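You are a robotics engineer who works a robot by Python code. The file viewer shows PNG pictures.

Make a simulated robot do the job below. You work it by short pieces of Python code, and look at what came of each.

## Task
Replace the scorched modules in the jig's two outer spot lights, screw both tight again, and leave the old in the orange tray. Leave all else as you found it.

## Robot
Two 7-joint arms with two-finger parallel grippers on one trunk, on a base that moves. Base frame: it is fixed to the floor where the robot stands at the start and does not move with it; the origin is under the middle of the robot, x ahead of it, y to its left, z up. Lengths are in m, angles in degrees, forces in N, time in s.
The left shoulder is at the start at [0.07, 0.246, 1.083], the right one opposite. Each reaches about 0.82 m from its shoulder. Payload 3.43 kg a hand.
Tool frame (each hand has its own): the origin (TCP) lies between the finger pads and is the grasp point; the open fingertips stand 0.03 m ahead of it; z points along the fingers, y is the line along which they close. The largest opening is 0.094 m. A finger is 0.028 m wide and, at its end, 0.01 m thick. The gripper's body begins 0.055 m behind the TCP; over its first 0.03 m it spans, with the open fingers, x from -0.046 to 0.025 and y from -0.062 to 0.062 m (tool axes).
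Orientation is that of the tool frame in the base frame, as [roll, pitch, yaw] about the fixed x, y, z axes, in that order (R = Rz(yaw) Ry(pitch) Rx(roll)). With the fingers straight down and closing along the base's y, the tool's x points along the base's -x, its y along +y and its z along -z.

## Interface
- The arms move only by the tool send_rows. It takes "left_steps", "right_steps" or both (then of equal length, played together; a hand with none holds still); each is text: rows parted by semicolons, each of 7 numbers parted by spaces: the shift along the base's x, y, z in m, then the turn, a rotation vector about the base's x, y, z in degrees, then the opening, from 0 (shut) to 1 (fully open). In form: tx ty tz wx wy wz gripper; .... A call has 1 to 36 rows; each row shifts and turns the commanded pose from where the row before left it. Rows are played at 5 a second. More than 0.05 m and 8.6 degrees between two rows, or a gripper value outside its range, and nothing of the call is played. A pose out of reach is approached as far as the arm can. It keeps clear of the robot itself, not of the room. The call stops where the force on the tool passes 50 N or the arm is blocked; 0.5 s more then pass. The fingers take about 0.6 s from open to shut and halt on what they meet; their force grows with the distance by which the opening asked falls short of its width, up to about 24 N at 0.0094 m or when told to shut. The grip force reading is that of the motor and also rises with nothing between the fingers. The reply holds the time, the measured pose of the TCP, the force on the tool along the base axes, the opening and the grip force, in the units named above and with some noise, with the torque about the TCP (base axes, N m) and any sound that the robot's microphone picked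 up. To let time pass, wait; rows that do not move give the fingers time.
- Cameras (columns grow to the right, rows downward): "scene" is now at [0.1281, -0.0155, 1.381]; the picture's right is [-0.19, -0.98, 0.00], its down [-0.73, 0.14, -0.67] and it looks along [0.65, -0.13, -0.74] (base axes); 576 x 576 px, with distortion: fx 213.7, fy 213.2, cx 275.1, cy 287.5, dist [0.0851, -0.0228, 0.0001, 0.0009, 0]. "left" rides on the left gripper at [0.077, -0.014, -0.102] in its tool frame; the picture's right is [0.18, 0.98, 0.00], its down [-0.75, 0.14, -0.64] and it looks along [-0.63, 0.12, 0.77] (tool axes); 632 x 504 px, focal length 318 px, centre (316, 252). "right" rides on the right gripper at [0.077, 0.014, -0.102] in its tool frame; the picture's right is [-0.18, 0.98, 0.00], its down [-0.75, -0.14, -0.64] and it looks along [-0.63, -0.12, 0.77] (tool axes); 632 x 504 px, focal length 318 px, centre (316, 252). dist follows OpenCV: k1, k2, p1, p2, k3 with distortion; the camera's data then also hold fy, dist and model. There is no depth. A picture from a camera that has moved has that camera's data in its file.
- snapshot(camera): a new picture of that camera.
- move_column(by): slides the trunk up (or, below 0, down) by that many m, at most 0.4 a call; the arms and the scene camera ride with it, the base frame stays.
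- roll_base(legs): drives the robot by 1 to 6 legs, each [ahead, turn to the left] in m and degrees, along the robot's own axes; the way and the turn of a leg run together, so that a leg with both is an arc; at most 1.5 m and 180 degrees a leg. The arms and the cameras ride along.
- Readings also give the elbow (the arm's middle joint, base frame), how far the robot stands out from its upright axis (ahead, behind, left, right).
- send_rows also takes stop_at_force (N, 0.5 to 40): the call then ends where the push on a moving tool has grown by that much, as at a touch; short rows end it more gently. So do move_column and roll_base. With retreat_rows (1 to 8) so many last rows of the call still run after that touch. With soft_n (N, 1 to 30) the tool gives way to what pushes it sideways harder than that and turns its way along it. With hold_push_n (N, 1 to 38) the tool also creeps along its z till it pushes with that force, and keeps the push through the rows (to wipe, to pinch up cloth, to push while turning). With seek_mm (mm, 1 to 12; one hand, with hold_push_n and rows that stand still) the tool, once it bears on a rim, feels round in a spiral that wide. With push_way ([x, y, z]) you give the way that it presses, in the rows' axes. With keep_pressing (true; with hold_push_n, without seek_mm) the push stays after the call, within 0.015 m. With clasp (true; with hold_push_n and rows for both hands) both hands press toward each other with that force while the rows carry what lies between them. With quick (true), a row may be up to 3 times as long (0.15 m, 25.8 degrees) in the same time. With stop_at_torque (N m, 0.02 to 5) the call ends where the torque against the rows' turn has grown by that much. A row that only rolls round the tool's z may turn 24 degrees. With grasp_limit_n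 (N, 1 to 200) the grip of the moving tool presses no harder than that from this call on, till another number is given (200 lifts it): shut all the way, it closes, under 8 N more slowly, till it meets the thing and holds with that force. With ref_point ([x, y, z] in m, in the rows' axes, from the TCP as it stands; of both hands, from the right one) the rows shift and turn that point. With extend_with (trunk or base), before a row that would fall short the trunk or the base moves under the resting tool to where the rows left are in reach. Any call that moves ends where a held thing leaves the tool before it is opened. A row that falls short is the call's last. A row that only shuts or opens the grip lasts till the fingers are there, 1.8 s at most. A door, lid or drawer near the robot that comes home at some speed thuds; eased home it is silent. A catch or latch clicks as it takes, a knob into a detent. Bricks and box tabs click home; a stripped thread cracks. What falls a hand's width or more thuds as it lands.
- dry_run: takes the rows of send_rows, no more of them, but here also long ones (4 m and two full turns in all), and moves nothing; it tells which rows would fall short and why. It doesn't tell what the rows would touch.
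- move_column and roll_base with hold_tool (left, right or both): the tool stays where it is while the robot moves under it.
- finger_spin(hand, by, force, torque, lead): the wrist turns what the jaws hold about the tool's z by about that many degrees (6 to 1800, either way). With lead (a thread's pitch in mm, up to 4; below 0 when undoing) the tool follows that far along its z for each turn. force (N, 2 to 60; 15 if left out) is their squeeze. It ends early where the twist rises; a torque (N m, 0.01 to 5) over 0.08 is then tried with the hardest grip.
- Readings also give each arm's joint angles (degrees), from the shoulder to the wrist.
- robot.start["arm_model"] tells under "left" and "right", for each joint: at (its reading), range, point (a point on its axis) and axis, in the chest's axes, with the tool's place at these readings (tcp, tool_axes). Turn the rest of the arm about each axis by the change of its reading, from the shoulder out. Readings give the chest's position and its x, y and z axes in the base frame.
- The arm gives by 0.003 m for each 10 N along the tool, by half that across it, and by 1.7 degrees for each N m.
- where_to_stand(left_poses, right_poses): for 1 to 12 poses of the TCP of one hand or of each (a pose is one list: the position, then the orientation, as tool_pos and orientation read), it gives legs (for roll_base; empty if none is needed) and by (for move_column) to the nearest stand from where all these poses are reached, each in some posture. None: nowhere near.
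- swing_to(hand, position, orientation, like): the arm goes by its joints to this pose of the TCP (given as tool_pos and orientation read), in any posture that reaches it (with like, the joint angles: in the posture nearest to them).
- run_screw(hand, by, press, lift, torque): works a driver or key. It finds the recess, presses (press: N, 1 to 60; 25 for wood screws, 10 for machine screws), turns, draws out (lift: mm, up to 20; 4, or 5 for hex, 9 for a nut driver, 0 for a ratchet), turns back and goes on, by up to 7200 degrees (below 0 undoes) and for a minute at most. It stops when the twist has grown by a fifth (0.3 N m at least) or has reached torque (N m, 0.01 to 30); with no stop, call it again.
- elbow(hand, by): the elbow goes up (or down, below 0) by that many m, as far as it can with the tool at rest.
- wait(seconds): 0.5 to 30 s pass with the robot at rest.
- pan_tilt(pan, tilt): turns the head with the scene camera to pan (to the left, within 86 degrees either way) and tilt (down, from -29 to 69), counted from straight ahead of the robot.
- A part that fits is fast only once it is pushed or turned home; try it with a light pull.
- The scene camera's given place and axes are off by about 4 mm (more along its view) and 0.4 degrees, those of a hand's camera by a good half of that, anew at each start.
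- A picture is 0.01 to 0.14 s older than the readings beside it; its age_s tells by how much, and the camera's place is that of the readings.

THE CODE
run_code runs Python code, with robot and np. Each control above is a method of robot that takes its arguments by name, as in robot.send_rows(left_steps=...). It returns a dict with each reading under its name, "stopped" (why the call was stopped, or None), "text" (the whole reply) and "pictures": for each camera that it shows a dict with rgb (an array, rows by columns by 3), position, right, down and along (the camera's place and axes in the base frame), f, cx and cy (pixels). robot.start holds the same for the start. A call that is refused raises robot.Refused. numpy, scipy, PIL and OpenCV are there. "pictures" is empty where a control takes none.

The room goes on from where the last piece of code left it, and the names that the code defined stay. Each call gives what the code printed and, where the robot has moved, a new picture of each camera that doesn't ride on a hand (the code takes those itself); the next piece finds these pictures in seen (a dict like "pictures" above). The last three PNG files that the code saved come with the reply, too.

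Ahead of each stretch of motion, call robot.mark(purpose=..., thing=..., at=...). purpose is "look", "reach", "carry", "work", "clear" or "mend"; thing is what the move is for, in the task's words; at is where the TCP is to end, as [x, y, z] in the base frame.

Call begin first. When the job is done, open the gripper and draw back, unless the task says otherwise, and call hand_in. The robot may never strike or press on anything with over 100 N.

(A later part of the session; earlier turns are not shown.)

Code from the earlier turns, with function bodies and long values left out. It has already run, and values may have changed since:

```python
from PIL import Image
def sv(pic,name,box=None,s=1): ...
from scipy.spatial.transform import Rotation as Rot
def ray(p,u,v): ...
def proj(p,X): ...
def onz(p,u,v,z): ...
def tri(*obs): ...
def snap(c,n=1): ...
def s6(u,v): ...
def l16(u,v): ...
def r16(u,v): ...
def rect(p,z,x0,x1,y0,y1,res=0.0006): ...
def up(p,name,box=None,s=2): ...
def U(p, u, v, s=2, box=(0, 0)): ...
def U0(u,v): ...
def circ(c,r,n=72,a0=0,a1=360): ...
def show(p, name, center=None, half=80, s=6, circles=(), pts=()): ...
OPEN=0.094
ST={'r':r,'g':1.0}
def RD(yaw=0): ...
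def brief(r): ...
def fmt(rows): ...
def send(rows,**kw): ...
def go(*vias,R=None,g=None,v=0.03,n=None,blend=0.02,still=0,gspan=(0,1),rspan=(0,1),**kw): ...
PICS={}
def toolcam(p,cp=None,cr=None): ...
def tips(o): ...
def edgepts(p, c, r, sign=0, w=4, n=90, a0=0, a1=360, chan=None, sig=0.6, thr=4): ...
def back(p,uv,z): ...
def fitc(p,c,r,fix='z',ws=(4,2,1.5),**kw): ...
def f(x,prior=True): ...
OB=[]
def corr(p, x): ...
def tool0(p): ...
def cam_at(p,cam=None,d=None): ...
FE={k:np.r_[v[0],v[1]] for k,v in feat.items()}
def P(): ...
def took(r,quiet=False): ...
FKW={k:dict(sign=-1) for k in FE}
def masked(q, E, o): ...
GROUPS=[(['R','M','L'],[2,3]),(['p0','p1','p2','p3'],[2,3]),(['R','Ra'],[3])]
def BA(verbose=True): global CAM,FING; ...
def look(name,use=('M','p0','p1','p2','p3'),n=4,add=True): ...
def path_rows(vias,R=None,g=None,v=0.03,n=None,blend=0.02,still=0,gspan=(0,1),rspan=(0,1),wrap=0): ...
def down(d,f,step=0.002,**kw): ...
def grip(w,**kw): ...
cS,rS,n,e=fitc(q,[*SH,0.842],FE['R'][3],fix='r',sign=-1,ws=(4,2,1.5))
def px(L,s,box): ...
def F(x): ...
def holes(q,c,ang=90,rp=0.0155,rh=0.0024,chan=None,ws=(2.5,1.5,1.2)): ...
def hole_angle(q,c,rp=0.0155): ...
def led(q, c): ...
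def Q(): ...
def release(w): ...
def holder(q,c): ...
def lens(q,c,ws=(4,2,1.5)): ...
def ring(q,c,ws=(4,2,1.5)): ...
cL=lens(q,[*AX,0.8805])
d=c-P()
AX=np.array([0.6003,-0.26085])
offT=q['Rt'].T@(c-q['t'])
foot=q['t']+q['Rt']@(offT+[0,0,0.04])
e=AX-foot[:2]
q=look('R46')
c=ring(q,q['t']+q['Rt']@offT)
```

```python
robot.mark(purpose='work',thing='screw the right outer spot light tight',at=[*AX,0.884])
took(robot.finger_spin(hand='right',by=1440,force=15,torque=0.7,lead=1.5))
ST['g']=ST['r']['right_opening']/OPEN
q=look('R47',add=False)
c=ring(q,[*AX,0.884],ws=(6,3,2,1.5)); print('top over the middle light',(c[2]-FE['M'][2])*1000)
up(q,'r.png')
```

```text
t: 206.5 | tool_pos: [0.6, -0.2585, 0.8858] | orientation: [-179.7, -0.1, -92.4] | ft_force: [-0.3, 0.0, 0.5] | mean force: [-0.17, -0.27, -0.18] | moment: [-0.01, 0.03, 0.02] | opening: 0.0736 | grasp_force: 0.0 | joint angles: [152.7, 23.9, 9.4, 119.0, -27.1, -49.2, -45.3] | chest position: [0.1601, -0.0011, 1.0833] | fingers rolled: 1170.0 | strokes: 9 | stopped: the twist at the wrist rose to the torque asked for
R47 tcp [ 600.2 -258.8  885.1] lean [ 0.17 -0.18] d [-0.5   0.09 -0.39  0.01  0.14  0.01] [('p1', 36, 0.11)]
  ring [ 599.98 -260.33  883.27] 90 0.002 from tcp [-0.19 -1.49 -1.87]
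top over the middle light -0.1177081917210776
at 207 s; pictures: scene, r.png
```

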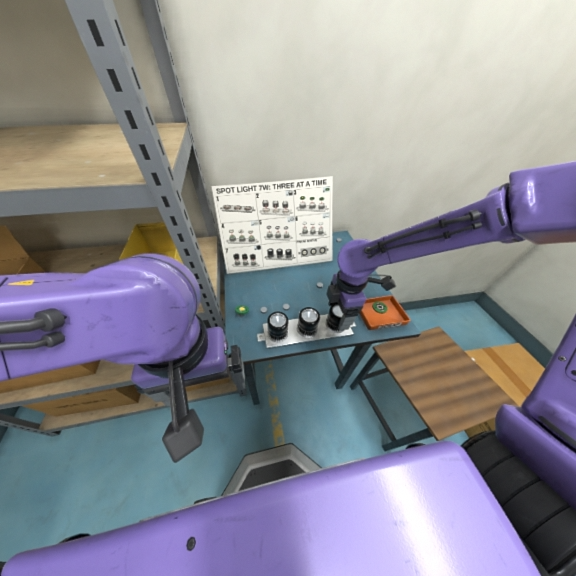

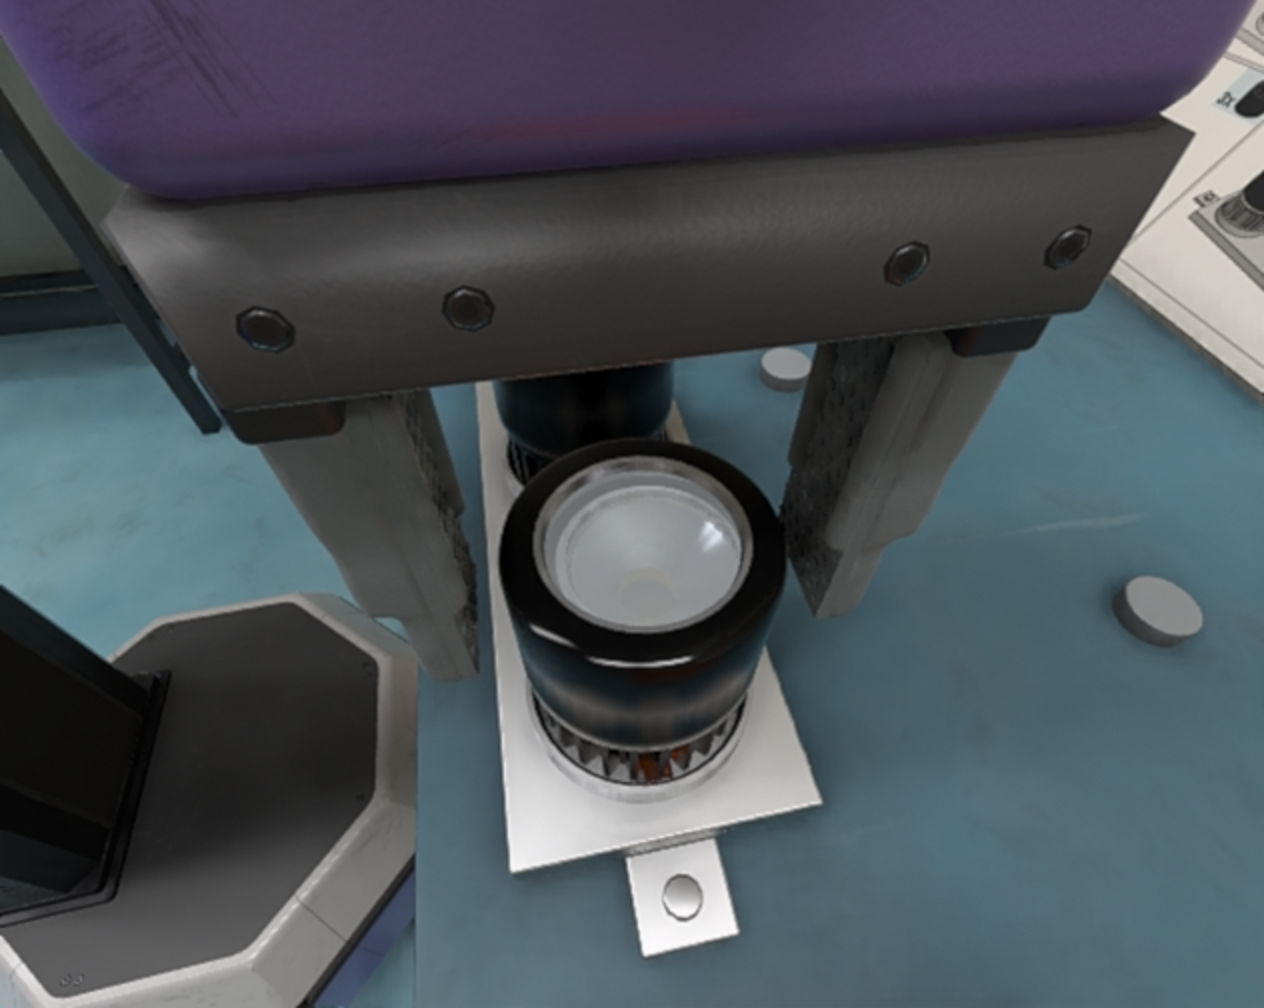

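```python
cLf=FE['M'][:3]*2-FE['R'][:3]; print(cLf)
robot.mark(purpose='reach',thing='shell of the left outer spot light',at=[cLf[0],cLf[1],0.883])
go([P()[0],P()[1]-0.001,0.935],[cLf[0],cLf[1],0.935],[cLf[0],cLf[1],0.922],R=RD(0),g=0.069/OPEN,gspan=(0.3,0.9),rspan=(0.12,0.95),blend=0.018,still=1)
q=look('R48')
c=ring(q,cLf); FE['L']=np.r_[c,FE['M'][3]]; FKW['L']=dict(sign=-1); OB.append(('L',PICS['R48'],edgepts(q,c,FE['M'][3],w=1.5,n=36,sign=-1)))
up(q,'r.png')
```

```text
[ 0.60470757 -0.0806135   0.883332  ]
t: 210.0 | tool_pos: [0.6048, -0.0794, 0.9221] | orientation: [-179.9, -0.1, -179.6] | ft_force: [-0.5, -0.2, 0.1] | moment: [0.0, 0.01, -0.01] | opening: 0.0705 | grasp_force: 0.0 | joint angles: [155.5, -10.0, 21.9, 109.1, 13.0, -51.9, 37.8] | right joints allow a turn about the tool's z of: [30.0, -310.0] | chest position: [0.1586, -0.0003, 1.0832]
R48 tcp [604.7 -79.2 921.9] lean [-0.09 -0.09] d [-0.2  -0.29 -0.25 -0.03 -0.03 -0.16] [('M', 25, 0.12), ('p0', 36, 0.11), ('p2', 16, 0.31), ('p3', 36, 0.27)]
  ring [604.88 -80.74 883.21] 90 0.046 from tcp [  0.17  -1.53 -38.65]
at 210 s; pictures: scene, r.png
```

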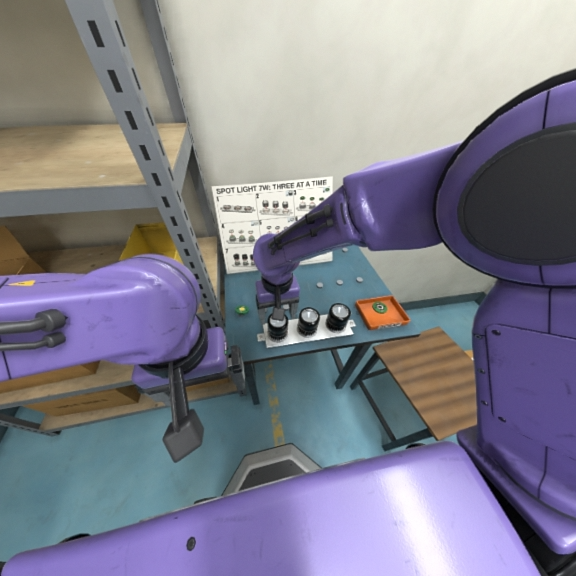

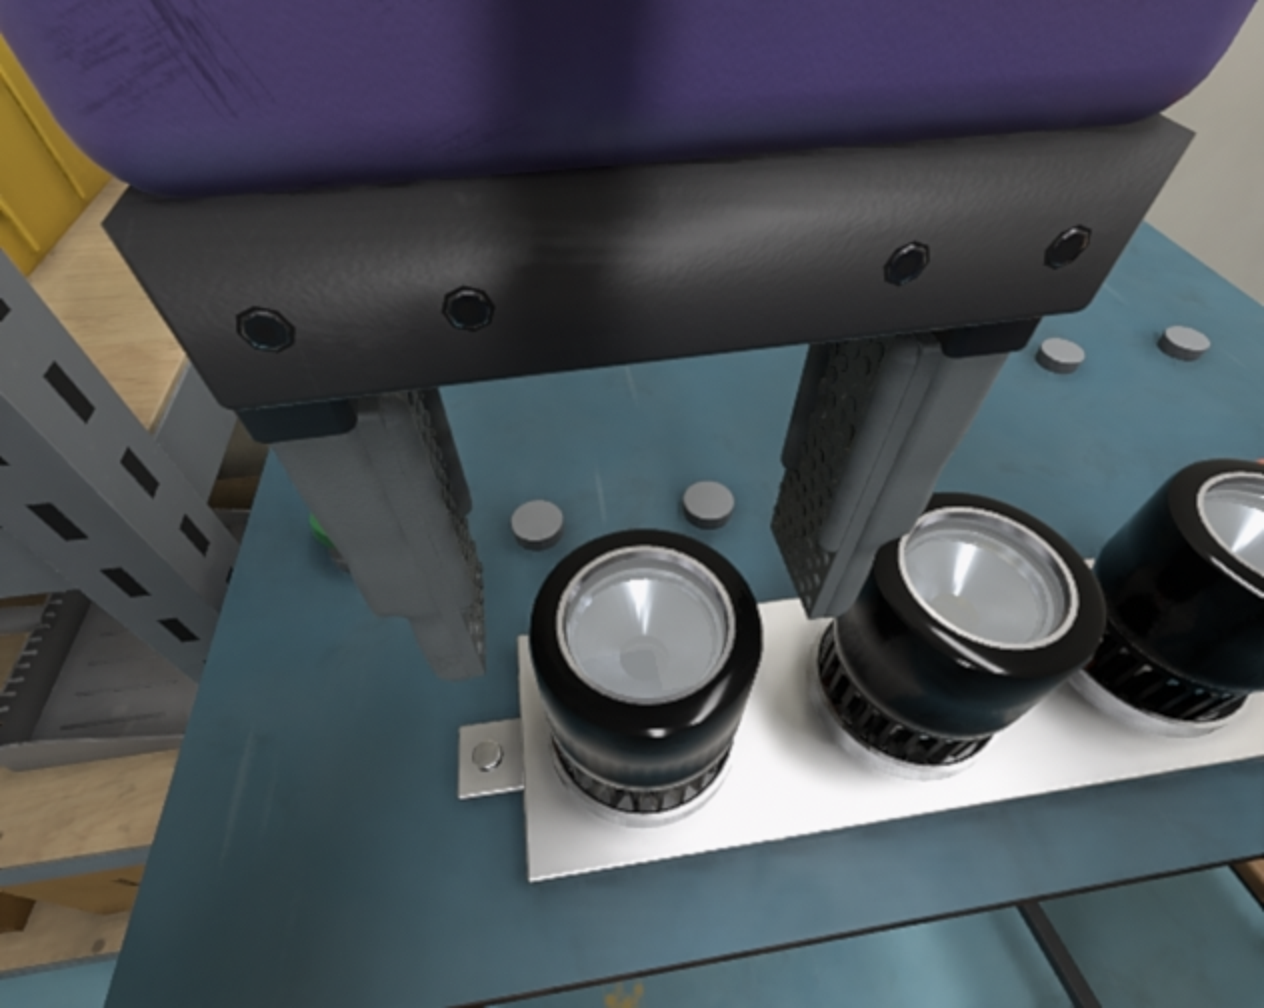

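```python
pp=onz(*U(q,708,500),FE['p0'][2]); cc,rr,n,e=fitc(q,pp,FE['p0'][3],sign=-1,chan=[1,0,0],ws=(3,2,1.5)); print(cc,rr,n,e)
FE['p4']=np.r_[cc,rr]; FKW['p4']=FKW['p0']; OB.append(('p4',PICS['R48'],edgepts(q,cc,rr,w=1.5,n=36,**FKW['p4'])))
GROUPS[1]=(['p0','p1','p2','p3','p4'],[2,3]); ALL=('M','p0','p1','p2','p3','p4')
cLf=c.copy()
go([c[0],c[1],0.8825],R=RD(0),v=0.015)
q=look('R49',use=ALL+('L',)); c=ring(q,cLf); d=c-P()
assert np.linalg.norm(d[:2])<0.0012
robot.mark(purpose='work',thing='unscrew the shell of the left outer spot light',at=[cLf[0],cLf[1],0.893])
send([[d[0]*0.8,d[1]*0.8,0,0,0,0,0]])
took(robot.finger_spin(hand='right',by=-1440,force=20,torque=1.5,lead=-1.5))
q=look('R50',use=ALL,add=False)
c=ring(q,P()+[0,0,-0.001],ws=(6,3,2,1.5))
up(q,'r.png')
```

```text
[ 0.6984  -0.12836  0.80938] 0.01085 90 0.087
t: 211.2 | tool_pos: [0.6043, -0.0823, 0.8822] | orientation: [-179.9, -0.2, 180.0] | ft_force: [0.1, -0.5, 0.3] | moment: [0.01, 0.0, 0.01] | opening: 0.0705 | grasp_force: 0.1 | joint angles: [150.4, -11.9, 20.6, 109.5, 11.3, -45.4, 36.0] | right joints allow a turn about the tool's z of: [20.0, -310.0] | chest position: [0.1588, -0.0002, 1.0832]
R49 tcp [604.5 -81.8 882.2] lean [-0.23 -0.12] d [ 0.12  0.69  0.17 -0.   -0.   -0.11] [('M', 23, 0.08), ('p0', 28, 0.38), ('p4', 24, 0.23), ('L', 36, 0.13)]
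  ring [604.99 -80.77 883.07] 90 0.038 from tcp [0.46 1.04 0.86]
t: 212.2 | tool_pos: [0.6035, -0.0826, 0.8828] | orientation: [-179.7, 0.0, 179.8] | ft_force: [-0.1, -0.4, 0.1] | moment: [-0.07, 0.05, 0.01] | opening: 0.0583 | grasp_force: 23.6 | joint angles: [150.6, -12.3, 20.7, 109.3, 11.3, -45.5, 36.3] | right joints allow a turn about the tool's z of: [20.0, -310.0] | chest position: [0.1587, -0.0002, 1.0832]
t: 261.9 | tool_pos: [0.6041, -0.081, 0.8915] | orientation: [179.7, 0.3, 109.6] | ft_force: [-1.0, 0.3, 0.0] | moment: [-0.02, -0.02, -0.01] | opening: 0.0584 | grasp_force: 18.2 | joint angles: [73.8, 34.3, 106.6, 109.8, -55.9, -126.4, -172.2] | chest position: [0.1592, -0.0, 1.0848] | fingers rolled: -1011.0 | strokes: 6 | stopped: it has come off its thread and is still held
R50 tcp [604.4 -80.8 891.3] lean [ 0.31 -0.1 ] d [-0.26 -0.    0.07 -0.   -0.    0.01] [('p0', 36, 0.15)]
  ring [604.57 -81.01 892.  ] 90 0.034 from tcp [ 0.21 -0.18  0.75]
at 262 s; pictures: scene, r.png
```

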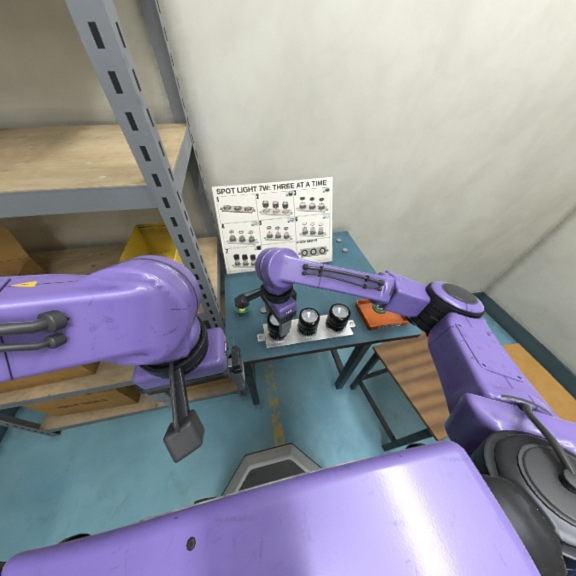

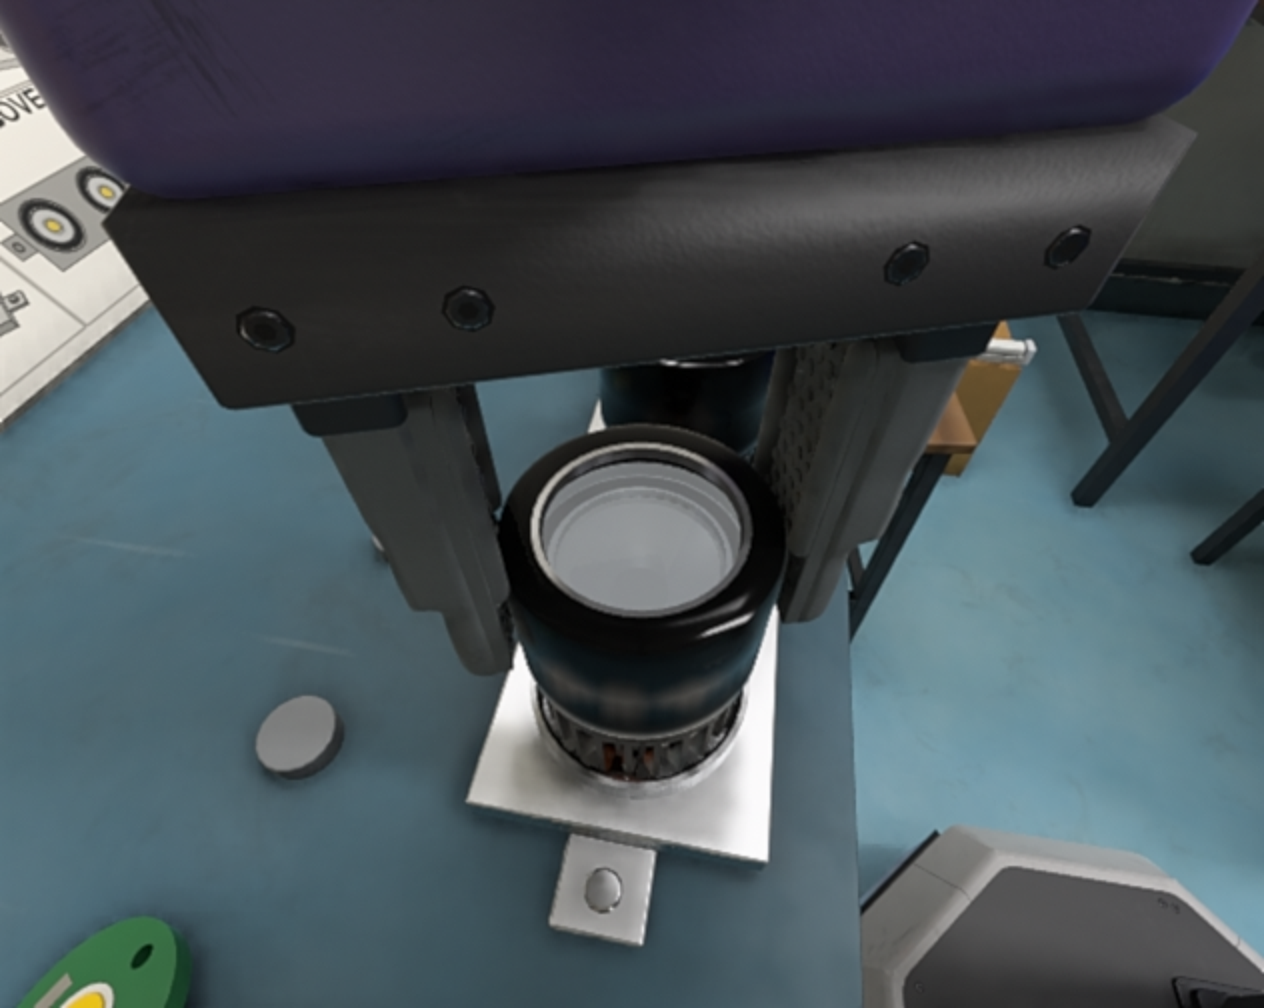

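```python
print(ST['r']['text'])
Q50=q; Q5=cam_at(PICS['R5']); Q46=cam_at(PICS['R46']); Q47=cam_at(PICS['R47'])
row=[]
for nm,qq in (('R5',Q5),('R46',Q46),('R50',Q50),('R47',Q47)):
    cc,_,_,_=fitc(qq,qq['t']+[0,0,-0.001],0.0207,fix='r',sign=0,ws=(3,2,1.5)) if nm=='R5' else fitc(qq,qq['t']+[0,0,-0.001],FE['M'][3],fix='r',sign=-1,ws=(6,3,2,1.5))
    print(nm,cc)
    im=Image.fromarray(np.asarray(qq['rgb'])[::-1,::-1]).crop((230,205,410,415)).resize((540,630),Image.BICUBIC); row.append(np.array(im))
A=np.vstack([np.hstack(row[:2]),np.hstack(row[2:])]); Image.fromarray((255*(A/255)**0.7).astype('uint8')).save('a.png')
```

```text
t: 261.9
left_tool_pos: [0.4193, 0.0722, 1.0432]
left_orientation: [179.9, 0.0, 180.0]
left_ft_force: [-0.4, -0.6, -0.8]
left_moment: [0.03, -0.01, 0.0]
left_opening: 0.0937
left_grasp_force: 0.0
left_joint angles: [169.9, 28.7, 56.2, 135.2, -4.5, -78.1, 91.2]
left_elbow: [0.2918, 0.3632, 1.3437]
right_tool_pos: [0.6041, -0.081, 0.8915]
right_orientation: [179.7, 0.3, 109.6]
right_ft_force: [-1.0, 0.3, 0.0]
right_moment: [-0.02, -0.02, -0.01]
right_opening: 0.0584
right_grasp_force: 18.2
right_joint angles: [73.8, 34.3, 106.6, 109.8, -55.9, -126.4, -172.2]
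right_elbow: [0.4759, -0.386, 1.0241]
trunk travel left (down, up): [-0.665, 0.175]
robot x, y, heading: [0.1583, 0.001, -0.1]
stands out: [0.502, 0.272, 0.437, 0.455]
chest position: [0.1592, -0.0, 1.0848]
chest axes: [[1.0, 0.0, -0.0003], [0.0, 1.0, 0.0], [0.0003, 0.0, 1.0]]
head pan, tilt: [-11.2, 48.1]
fingers rolled: -1011.0
strokes: 6
stopped: it has come off its thread and is still held
R5 [ 0.60118 -0.26235  0.89157]
R46 [ 0.6003  -0.26052  0.88814]
R50 [ 0.60457 -0.08101  0.892  ]
R47 [ 0.59998 -0.26033  0.88327]
at 262 s; pictures: a.png
```

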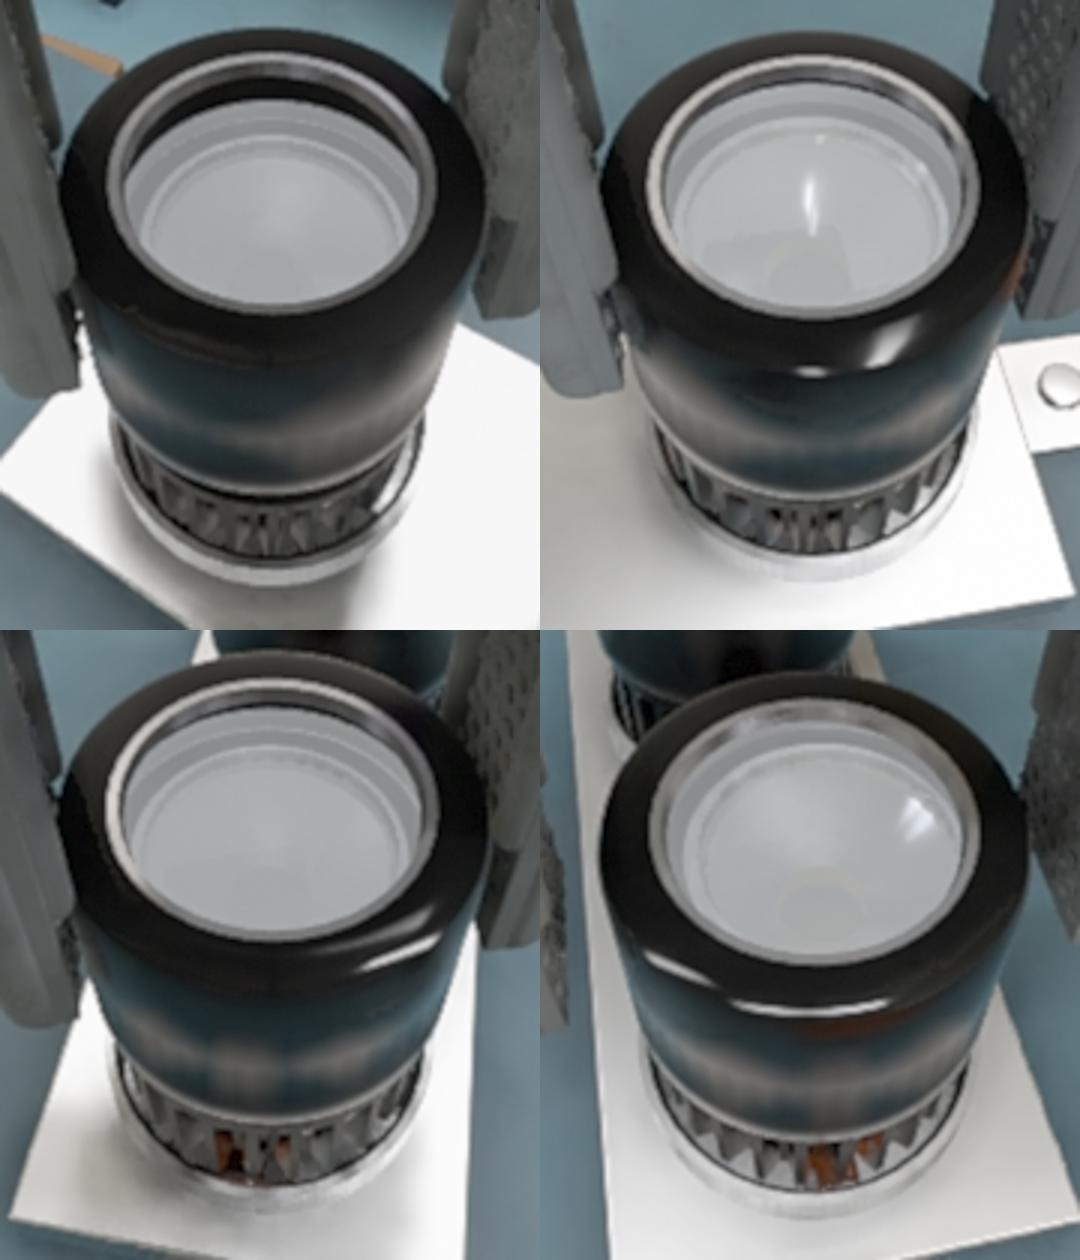

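```python
ST['g']=0.0
robot.mark(purpose='mend',thing='seat the left outer spot light in its nest again',at=[cLf[0],cLf[1],0.8875])
send([[0.0001,0.0001,-0.001,0,0,0,0]]*2+[[0,0,-0.001,0,0,0,0]]*6,stop_at_force=3)
q=look('R51',use=ALL,add=False)
c=ring(q,P()+[0,0,0.0007])
print(show(q,'a.png',[cLf[0],cLf[1],0.865],100,6))
```

```text
t: 264.2 | tool_pos: [0.6045, -0.0807, 0.8879] | orientation: [179.7, 0.2, 109.6] | ft_force: [-0.4, -0.7, 0.6] | moment: [0.03, -0.02, -0.01] | opening: 0.0583 | grasp_force: 23.4 | joint angles: [73.2, 34.3, 106.5, 109.7, -56.9, -125.8, -172.8] | right joints allow a turn about the tool's z of: [360.0, -20.0] | chest position: [0.159, -0.0, 1.0847] | stopped in row 8 (right hand): the force on the tool changed by as much as was asked; the commanded pose now lies on the row's line, as far along as the tool got
R51 tcp [604.1 -80.7 887.4] lean [ 0.3  -0.04] d [-0.49 -0.16 -0.19 -0.01  0.05 -0.01] [('p0', 36, 0.08)]
  ring [604.37 -80.96 888.13] 90 0.039 from tcp [ 0.22 -0.22  0.7 ]
(218, 191)
at 264 s; pictures: scene, a.png
```

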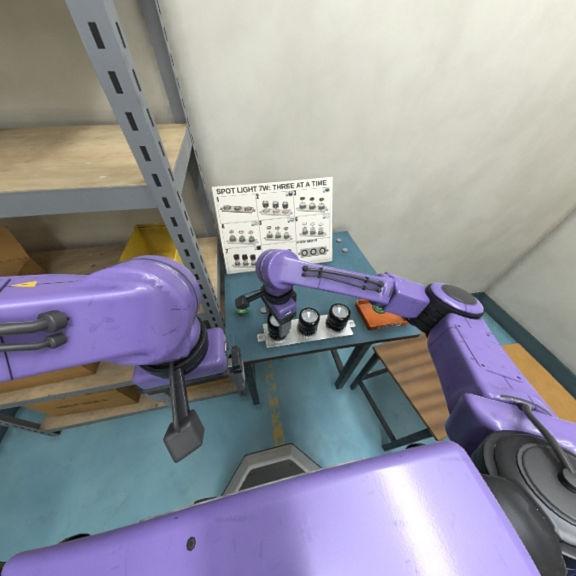

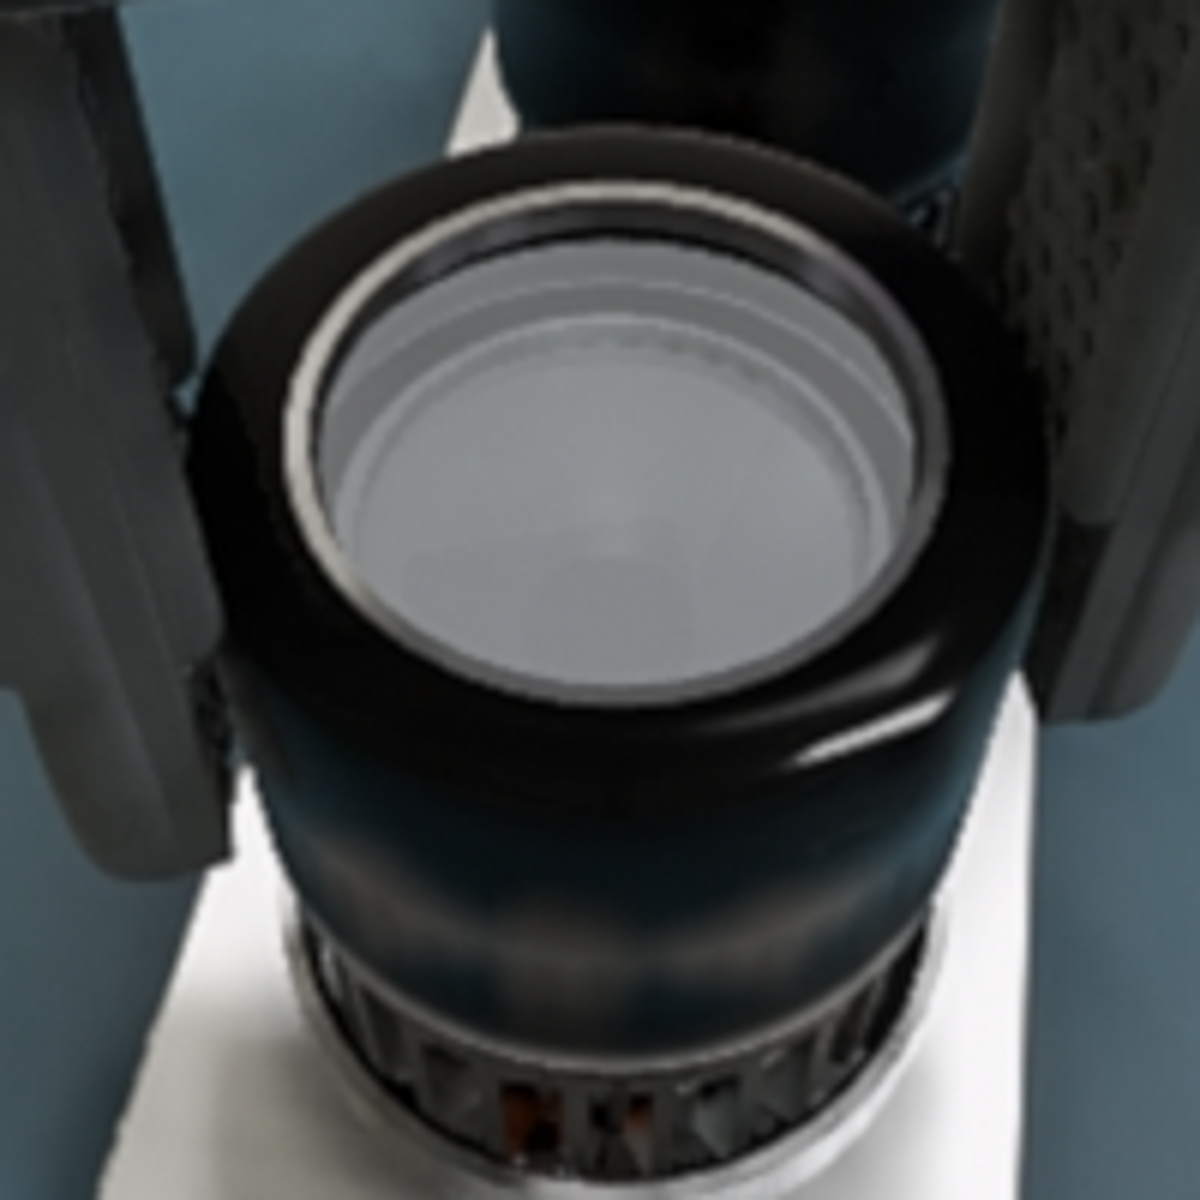

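```python
def roll_rows(deg,g,dz=0.0,per=18,shift=(0,0)):
    n=int(np.ceil(abs(deg)/per))+1
    w=np.ones(n); w[0]=w[-1]=0.5; w/=w.sum()
    return [[shift[0]*k,shift[1]*k,dz*k,0,0,deg*k,g] for k in w]
d=c-P(); go_=0.068/OPEN
rows=[[0,0,0,0,0,0,go_]]*2+roll_rows(-280,go_,0.0005,shift=d[:2])
print(robot.dry_run(right_steps=fmt(rows+roll_rows(160,0)))['text'])
robot.mark(purpose='work',thing='unscrew the shell of the left outer spot light',at=[cLf[0],cLf[1],0.889])
send(rows)
print(ST['r']['right_elbow'])
q=look('R52',use=ALL)
c=ring(q,c); d=c-P()
up(q,'r.png')
```

```text
every row is in reach
t: 268.7 | tool_pos: [0.6046, -0.0805, 0.8878] | orientation: [-180.0, 0.2, -170.8] | ft_force: [-0.5, 0.0, 0.3] | moment: [0.0, 0.04, 0.01] | opening: 0.0683 | grasp_force: 0.1 | joint angles: [114.4, 30.8, 62.7, 109.7, -50.5, -83.2, 85.8] | right joints allow a turn about the tool's z of: [150.0, -300.0] | chest position: [0.1589, 0.0003, 1.0856]
[0.4718, -0.3713, 1.1826]
R52 tcp [604.7 -80.3 886.5] lean [0.21 0.04] d [-0.15  0.04 -0.94 -0.03 -0.01 -0.12] [('M', 35, 0.14), ('p0', 17, 0.51), ('p2', 36, 0.23)]
  ring [605.09 -80.23 887.29] 90 0.039 from tcp [0.35 0.03 0.8 ]
at 269 s; pictures: scene, r.png
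```

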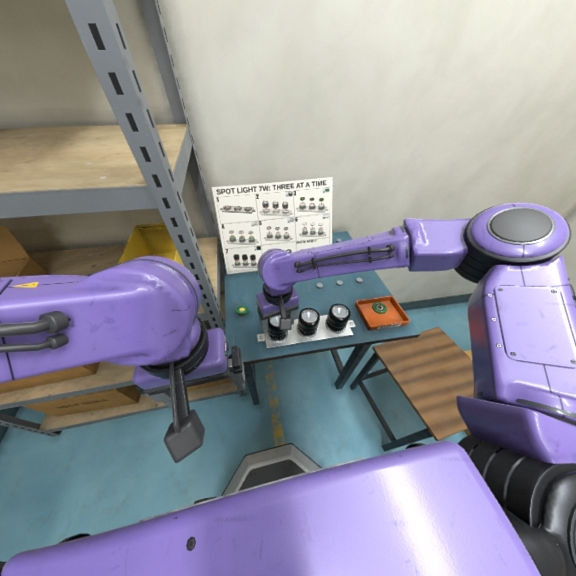

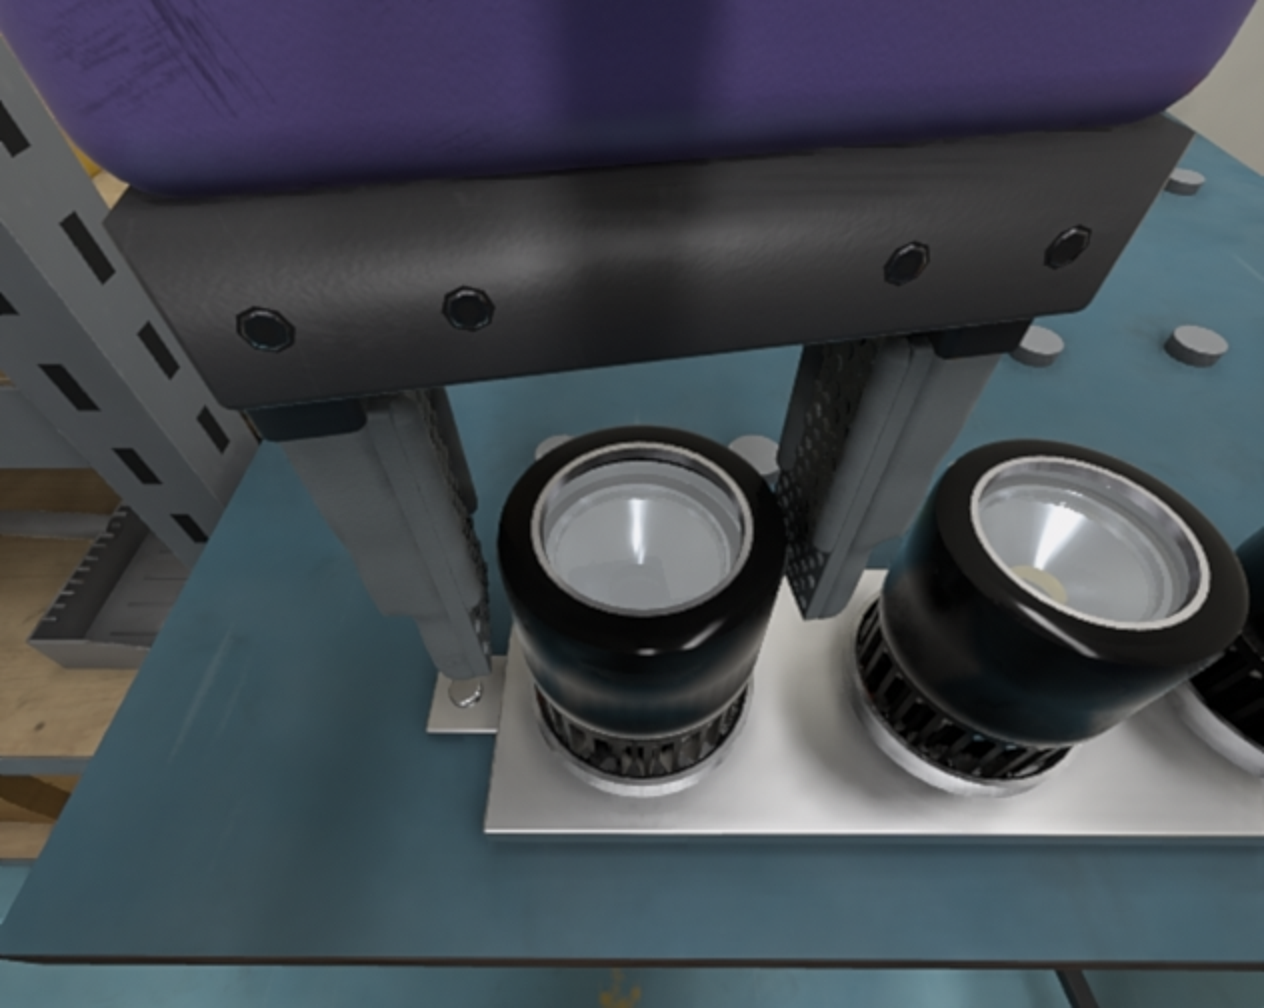

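```python
send([[d[0]*0.7,0,0,0,0,0,0]])
send(roll_rows(200,0,0.001,per=15)+[[0,0,0.0012,0,0,0,0]]*4)
q=look('R53',use=ALL,add=False)
c=ring(q,P()+[0,0,0.0007])
print(show(q,'a.png',[cLf[0],cLf[1],0.865],100,6))
```

```text
t: 270.1 | tool_pos: [0.6048, -0.0803, 0.8877] | orientation: [179.9, 0.1, -170.6] | ft_force: [-0.1, 0.9, -0.5] | moment: [-0.05, 0.02, -0.01] | opening: 0.0576 | grasp_force: 23.9 | joint angles: [114.5, 30.7, 62.6, 109.6, -50.4, -83.2, 85.6] | right joints allow a turn about the tool's z of: [150.0, -300.0] | chest position: [0.1589, 0.0005, 1.0856]
t: 274.3 | tool_pos: [0.6062, -0.0819, 0.891] | orientation: [179.6, 0.4, 29.5] | ft_force: [0.3, 0.1, -1.6] | moment: [-0.01, 0.03, 0.01] | opening: 0.0576 | grasp_force: 23.9 | joint angles: [84.5, 35.6, 94.9, 109.1, -55.6, -114.7, -98.5] | right joints allow a turn about the tool's z of: [350.0, -100.0] | chest position: [0.1589, -0.0006, 1.088]
R53 tcp [605.4 -80.8 891.7] lean [-0.2  -0.46] d [-0.57  0.84 -0.12  0.04  0.04  0.02] [('p4', 19, 0.11)]
  ring [605.44 -81.02 892.76] 90 0.037 from tcp [-0.01 -0.19  1.03]
(220, 195)
at 274 s; pictures: scene, a.png
```

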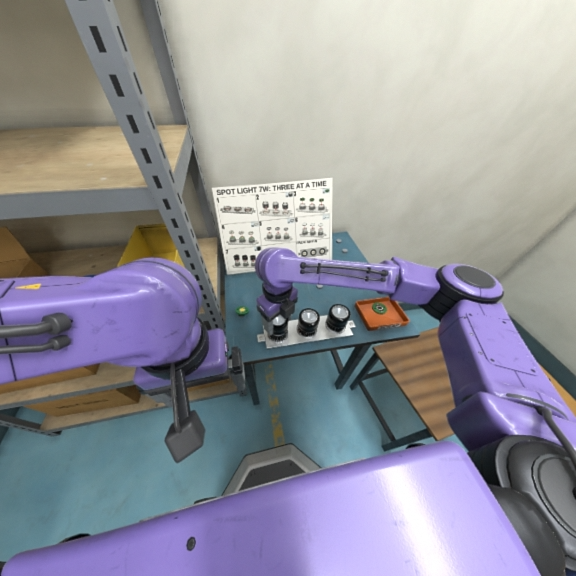

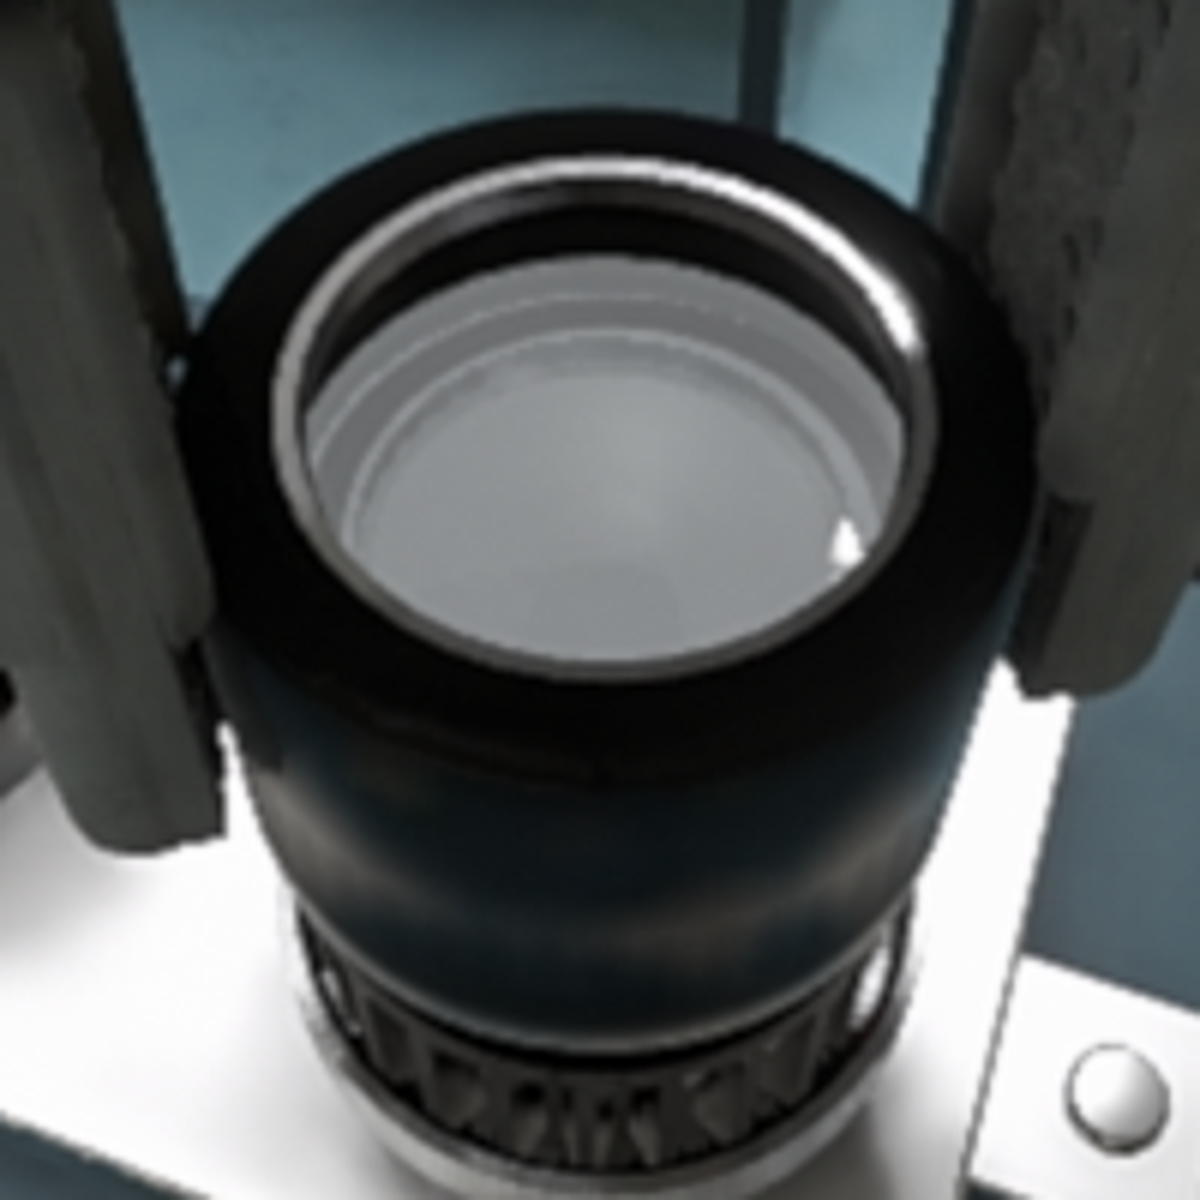

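```python
SH=np.array([0.705,-0.23])
robot.mark(purpose='carry',thing='shell of the left outer spot light',at=[*SH,0.842])
z=q['Rt'][:,2]; lev=Rot.from_rotvec(np.cross(z,[0,0,-1]))*Rot.from_matrix(q['Rt'])
go([0.6051,-0.0805,0.905],[0.6051,-0.0805,0.94],R=lev,v=0.01,blend=0.005,rspan=(0,0.4))
q=look('R54',use=ALL,add=False)
up(q,'r.png')
print(robot.dry_run(right_steps=fmt(path_rows([[*SH,0.94],[*SH,0.85]],R=RD(80),blend=0.045)))['text'])
```

```text
t: 276.1 | tool_pos: [0.6051, -0.0811, 0.94] | orientation: [-179.8, 0.1, 29.8] | ft_force: [0.2, 0.3, 0.0] | moment: [-0.01, 0.01, -0.01] | opening: 0.0576 | grasp_force: 24.3 | joint angles: [91.7, 35.7, 95.2, 108.8, -47.2, -117.3, -96.9] | right joints allow a turn about the tool's z of: [350.0, -100.0] | chest position: [0.1589, -0.0006, 1.088]
R54 tcp [605.1 -80.7 940.1] lean [-0.18  0.05] d [-0.44 -0.09 -0.22 -0.01  0.05 -0.05] [('M', 16, 0.08), ('p4', 17, 0.1)]
every row is in reach
at 276 s; pictures: scene, r.png
```

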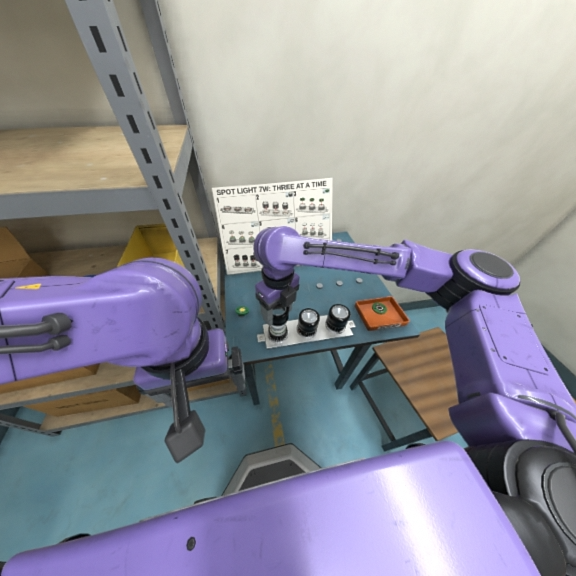

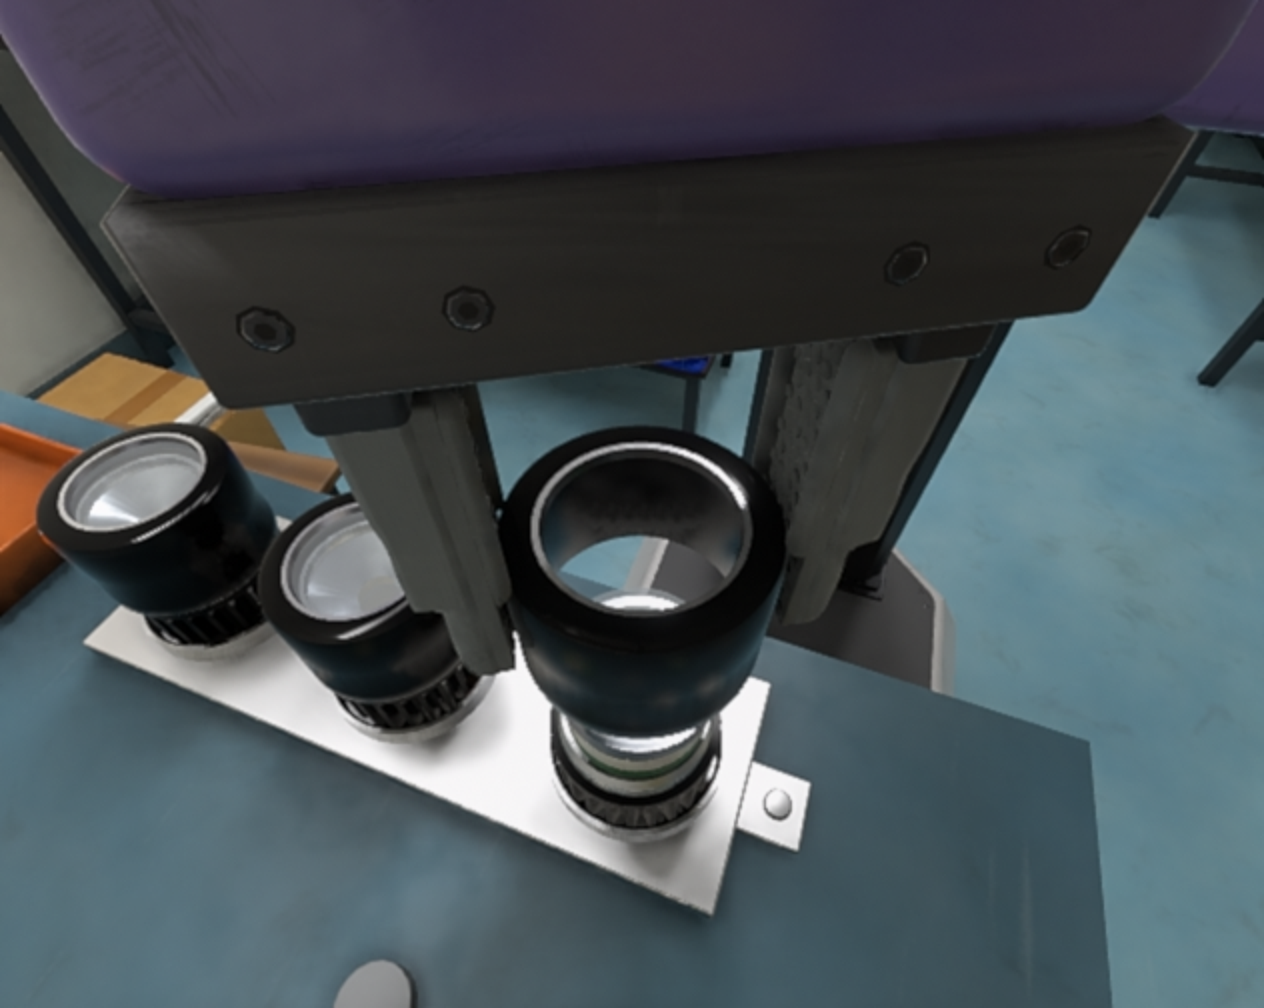

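```python
go([0.68,-0.16,0.94],[*SH,0.92],[*SH,0.847],R=RD(80),blend=0.035)
down(0.012,3)
assert ST['r']['stopped']
robot.mark(purpose='clear',thing='shell of the left outer spot light',at=[*SH,0.90])
release(0.069)
q=look('R55',use=ALL); cS=ring(q,P()+[0,0,0.001])
robot.mark(purpose='reach',thing='lens and reflector of the left outer spot light',at=[0.605,-0.0806,0.8925])
go([*P()[:2],0.925],[0.605,-0.0806,0.928],[0.605,-0.0806,0.918],R=RD(0),g=0.056/OPEN,gspan=(0.35,0.9),rspan=(0.15,0.95),blend=0.03,still=1)
q=look('R56',use=ALL)
c=lens(q,[0.605,-0.0806,0.8805])
up(q,'r.png'); print(ST['r']['right_elbow'])
```

```text
t: 279.8 | tool_pos: [0.7036, -0.23, 0.8473] | orientation: [179.8, 0.0, -99.9] | ft_force: [0.8, 0.3, -1.3] | moment: [0.04, 0.02, -0.04] | opening: 0.0576 | grasp_force: 23.9 | joint angles: [95.1, 46.8, 75.8, 91.6, -57.9, -95.3, -7.2] | right joints allow a turn about the tool's z of: [250.0, -170.0] | chest position: [0.1598, -0.0006, 1.0848]
t: 281.4 | tool_pos: [0.7049, -0.2299, 0.8414] | orientation: [179.8, 0.1, -100.0] | ft_force: [0.7, -0.2, 1.0] | moment: [0.0, -0.03, 0.01] | opening: 0.0576 | grasp_force: 23.8 | joint angles: [94.8, 46.6, 75.2, 91.4, -58.5, -94.3, -7.6] | right joints allow a turn about the tool's z of: [250.0, -170.0] | chest position: [0.1598, -0.0005, 1.0848] | stopped in row 6 (right hand): the force on the tool changed by as much as was asked; the commanded pose now lies on the row's line, as far along as the tool got
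t: 282.1 | tool_pos: [0.7049, -0.2299, 0.8412] | orientation: [179.8, 0.1, -100.0] | ft_force: [0.2, -0.9, -0.9] | mean force: [-0.05, 0.11, 0.5] | moment: [0.02, -0.01, 0.02] | opening: 0.0686 | grasp_force: 0.0 | joint angles: [94.8, 46.6, 75.2, 91.4, -58.5, -94.2, -7.6] | right joints allow a turn about the tool's z of: [250.0, -170.0] | chest position: [0.1599, -0.0005, 1.0848]
R55 tcp [ 704.5 -229.8  841.2] lean [-0.24  0.05] d [-0.78 -0.11 -0.42  0.01  0.04 -0.02] [('p1', 36, 0.14)]
  ring [ 704.22 -229.64  842.07] 90 0.038 from tcp [-0.25  0.13  0.88]
t: 285.4 | tool_pos: [0.6054, -0.0804, 0.9189] | orientation: [180.0, 0.2, 179.9] | ft_force: [-0.7, -0.6, 0.3] | moment: [0.01, 0.0, -0.02] | opening: 0.0562 | grasp_force: 0.1 | joint angles: [119.4, 30.6, 62.3, 109.4, -44.7, -85.0, 94.1] | right joints allow a turn about the tool's z of: [140.0, -310.0] | chest position: [0.1599, -0.0005, 1.085]
R56 tcp [604.9 -79.8 917.5] lean [0.15 0.06] d [-0.47  0.21 -0.8   0.01  0.   -0.1 ] [('M', 29, 0.13), ('p0', 32, 0.13), ('p2', 36, 0.32), ('p3', 36, 0.25), ('p4', 36, 0.14)]
  lens [605.11 -80.85 880.5 ] 0.02301 90 0.051 from tcp [  0.17  -1.08 -37.05]
[0.4629, -0.3723, 1.2021]
at 285 s; pictures: scene, r.png
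```

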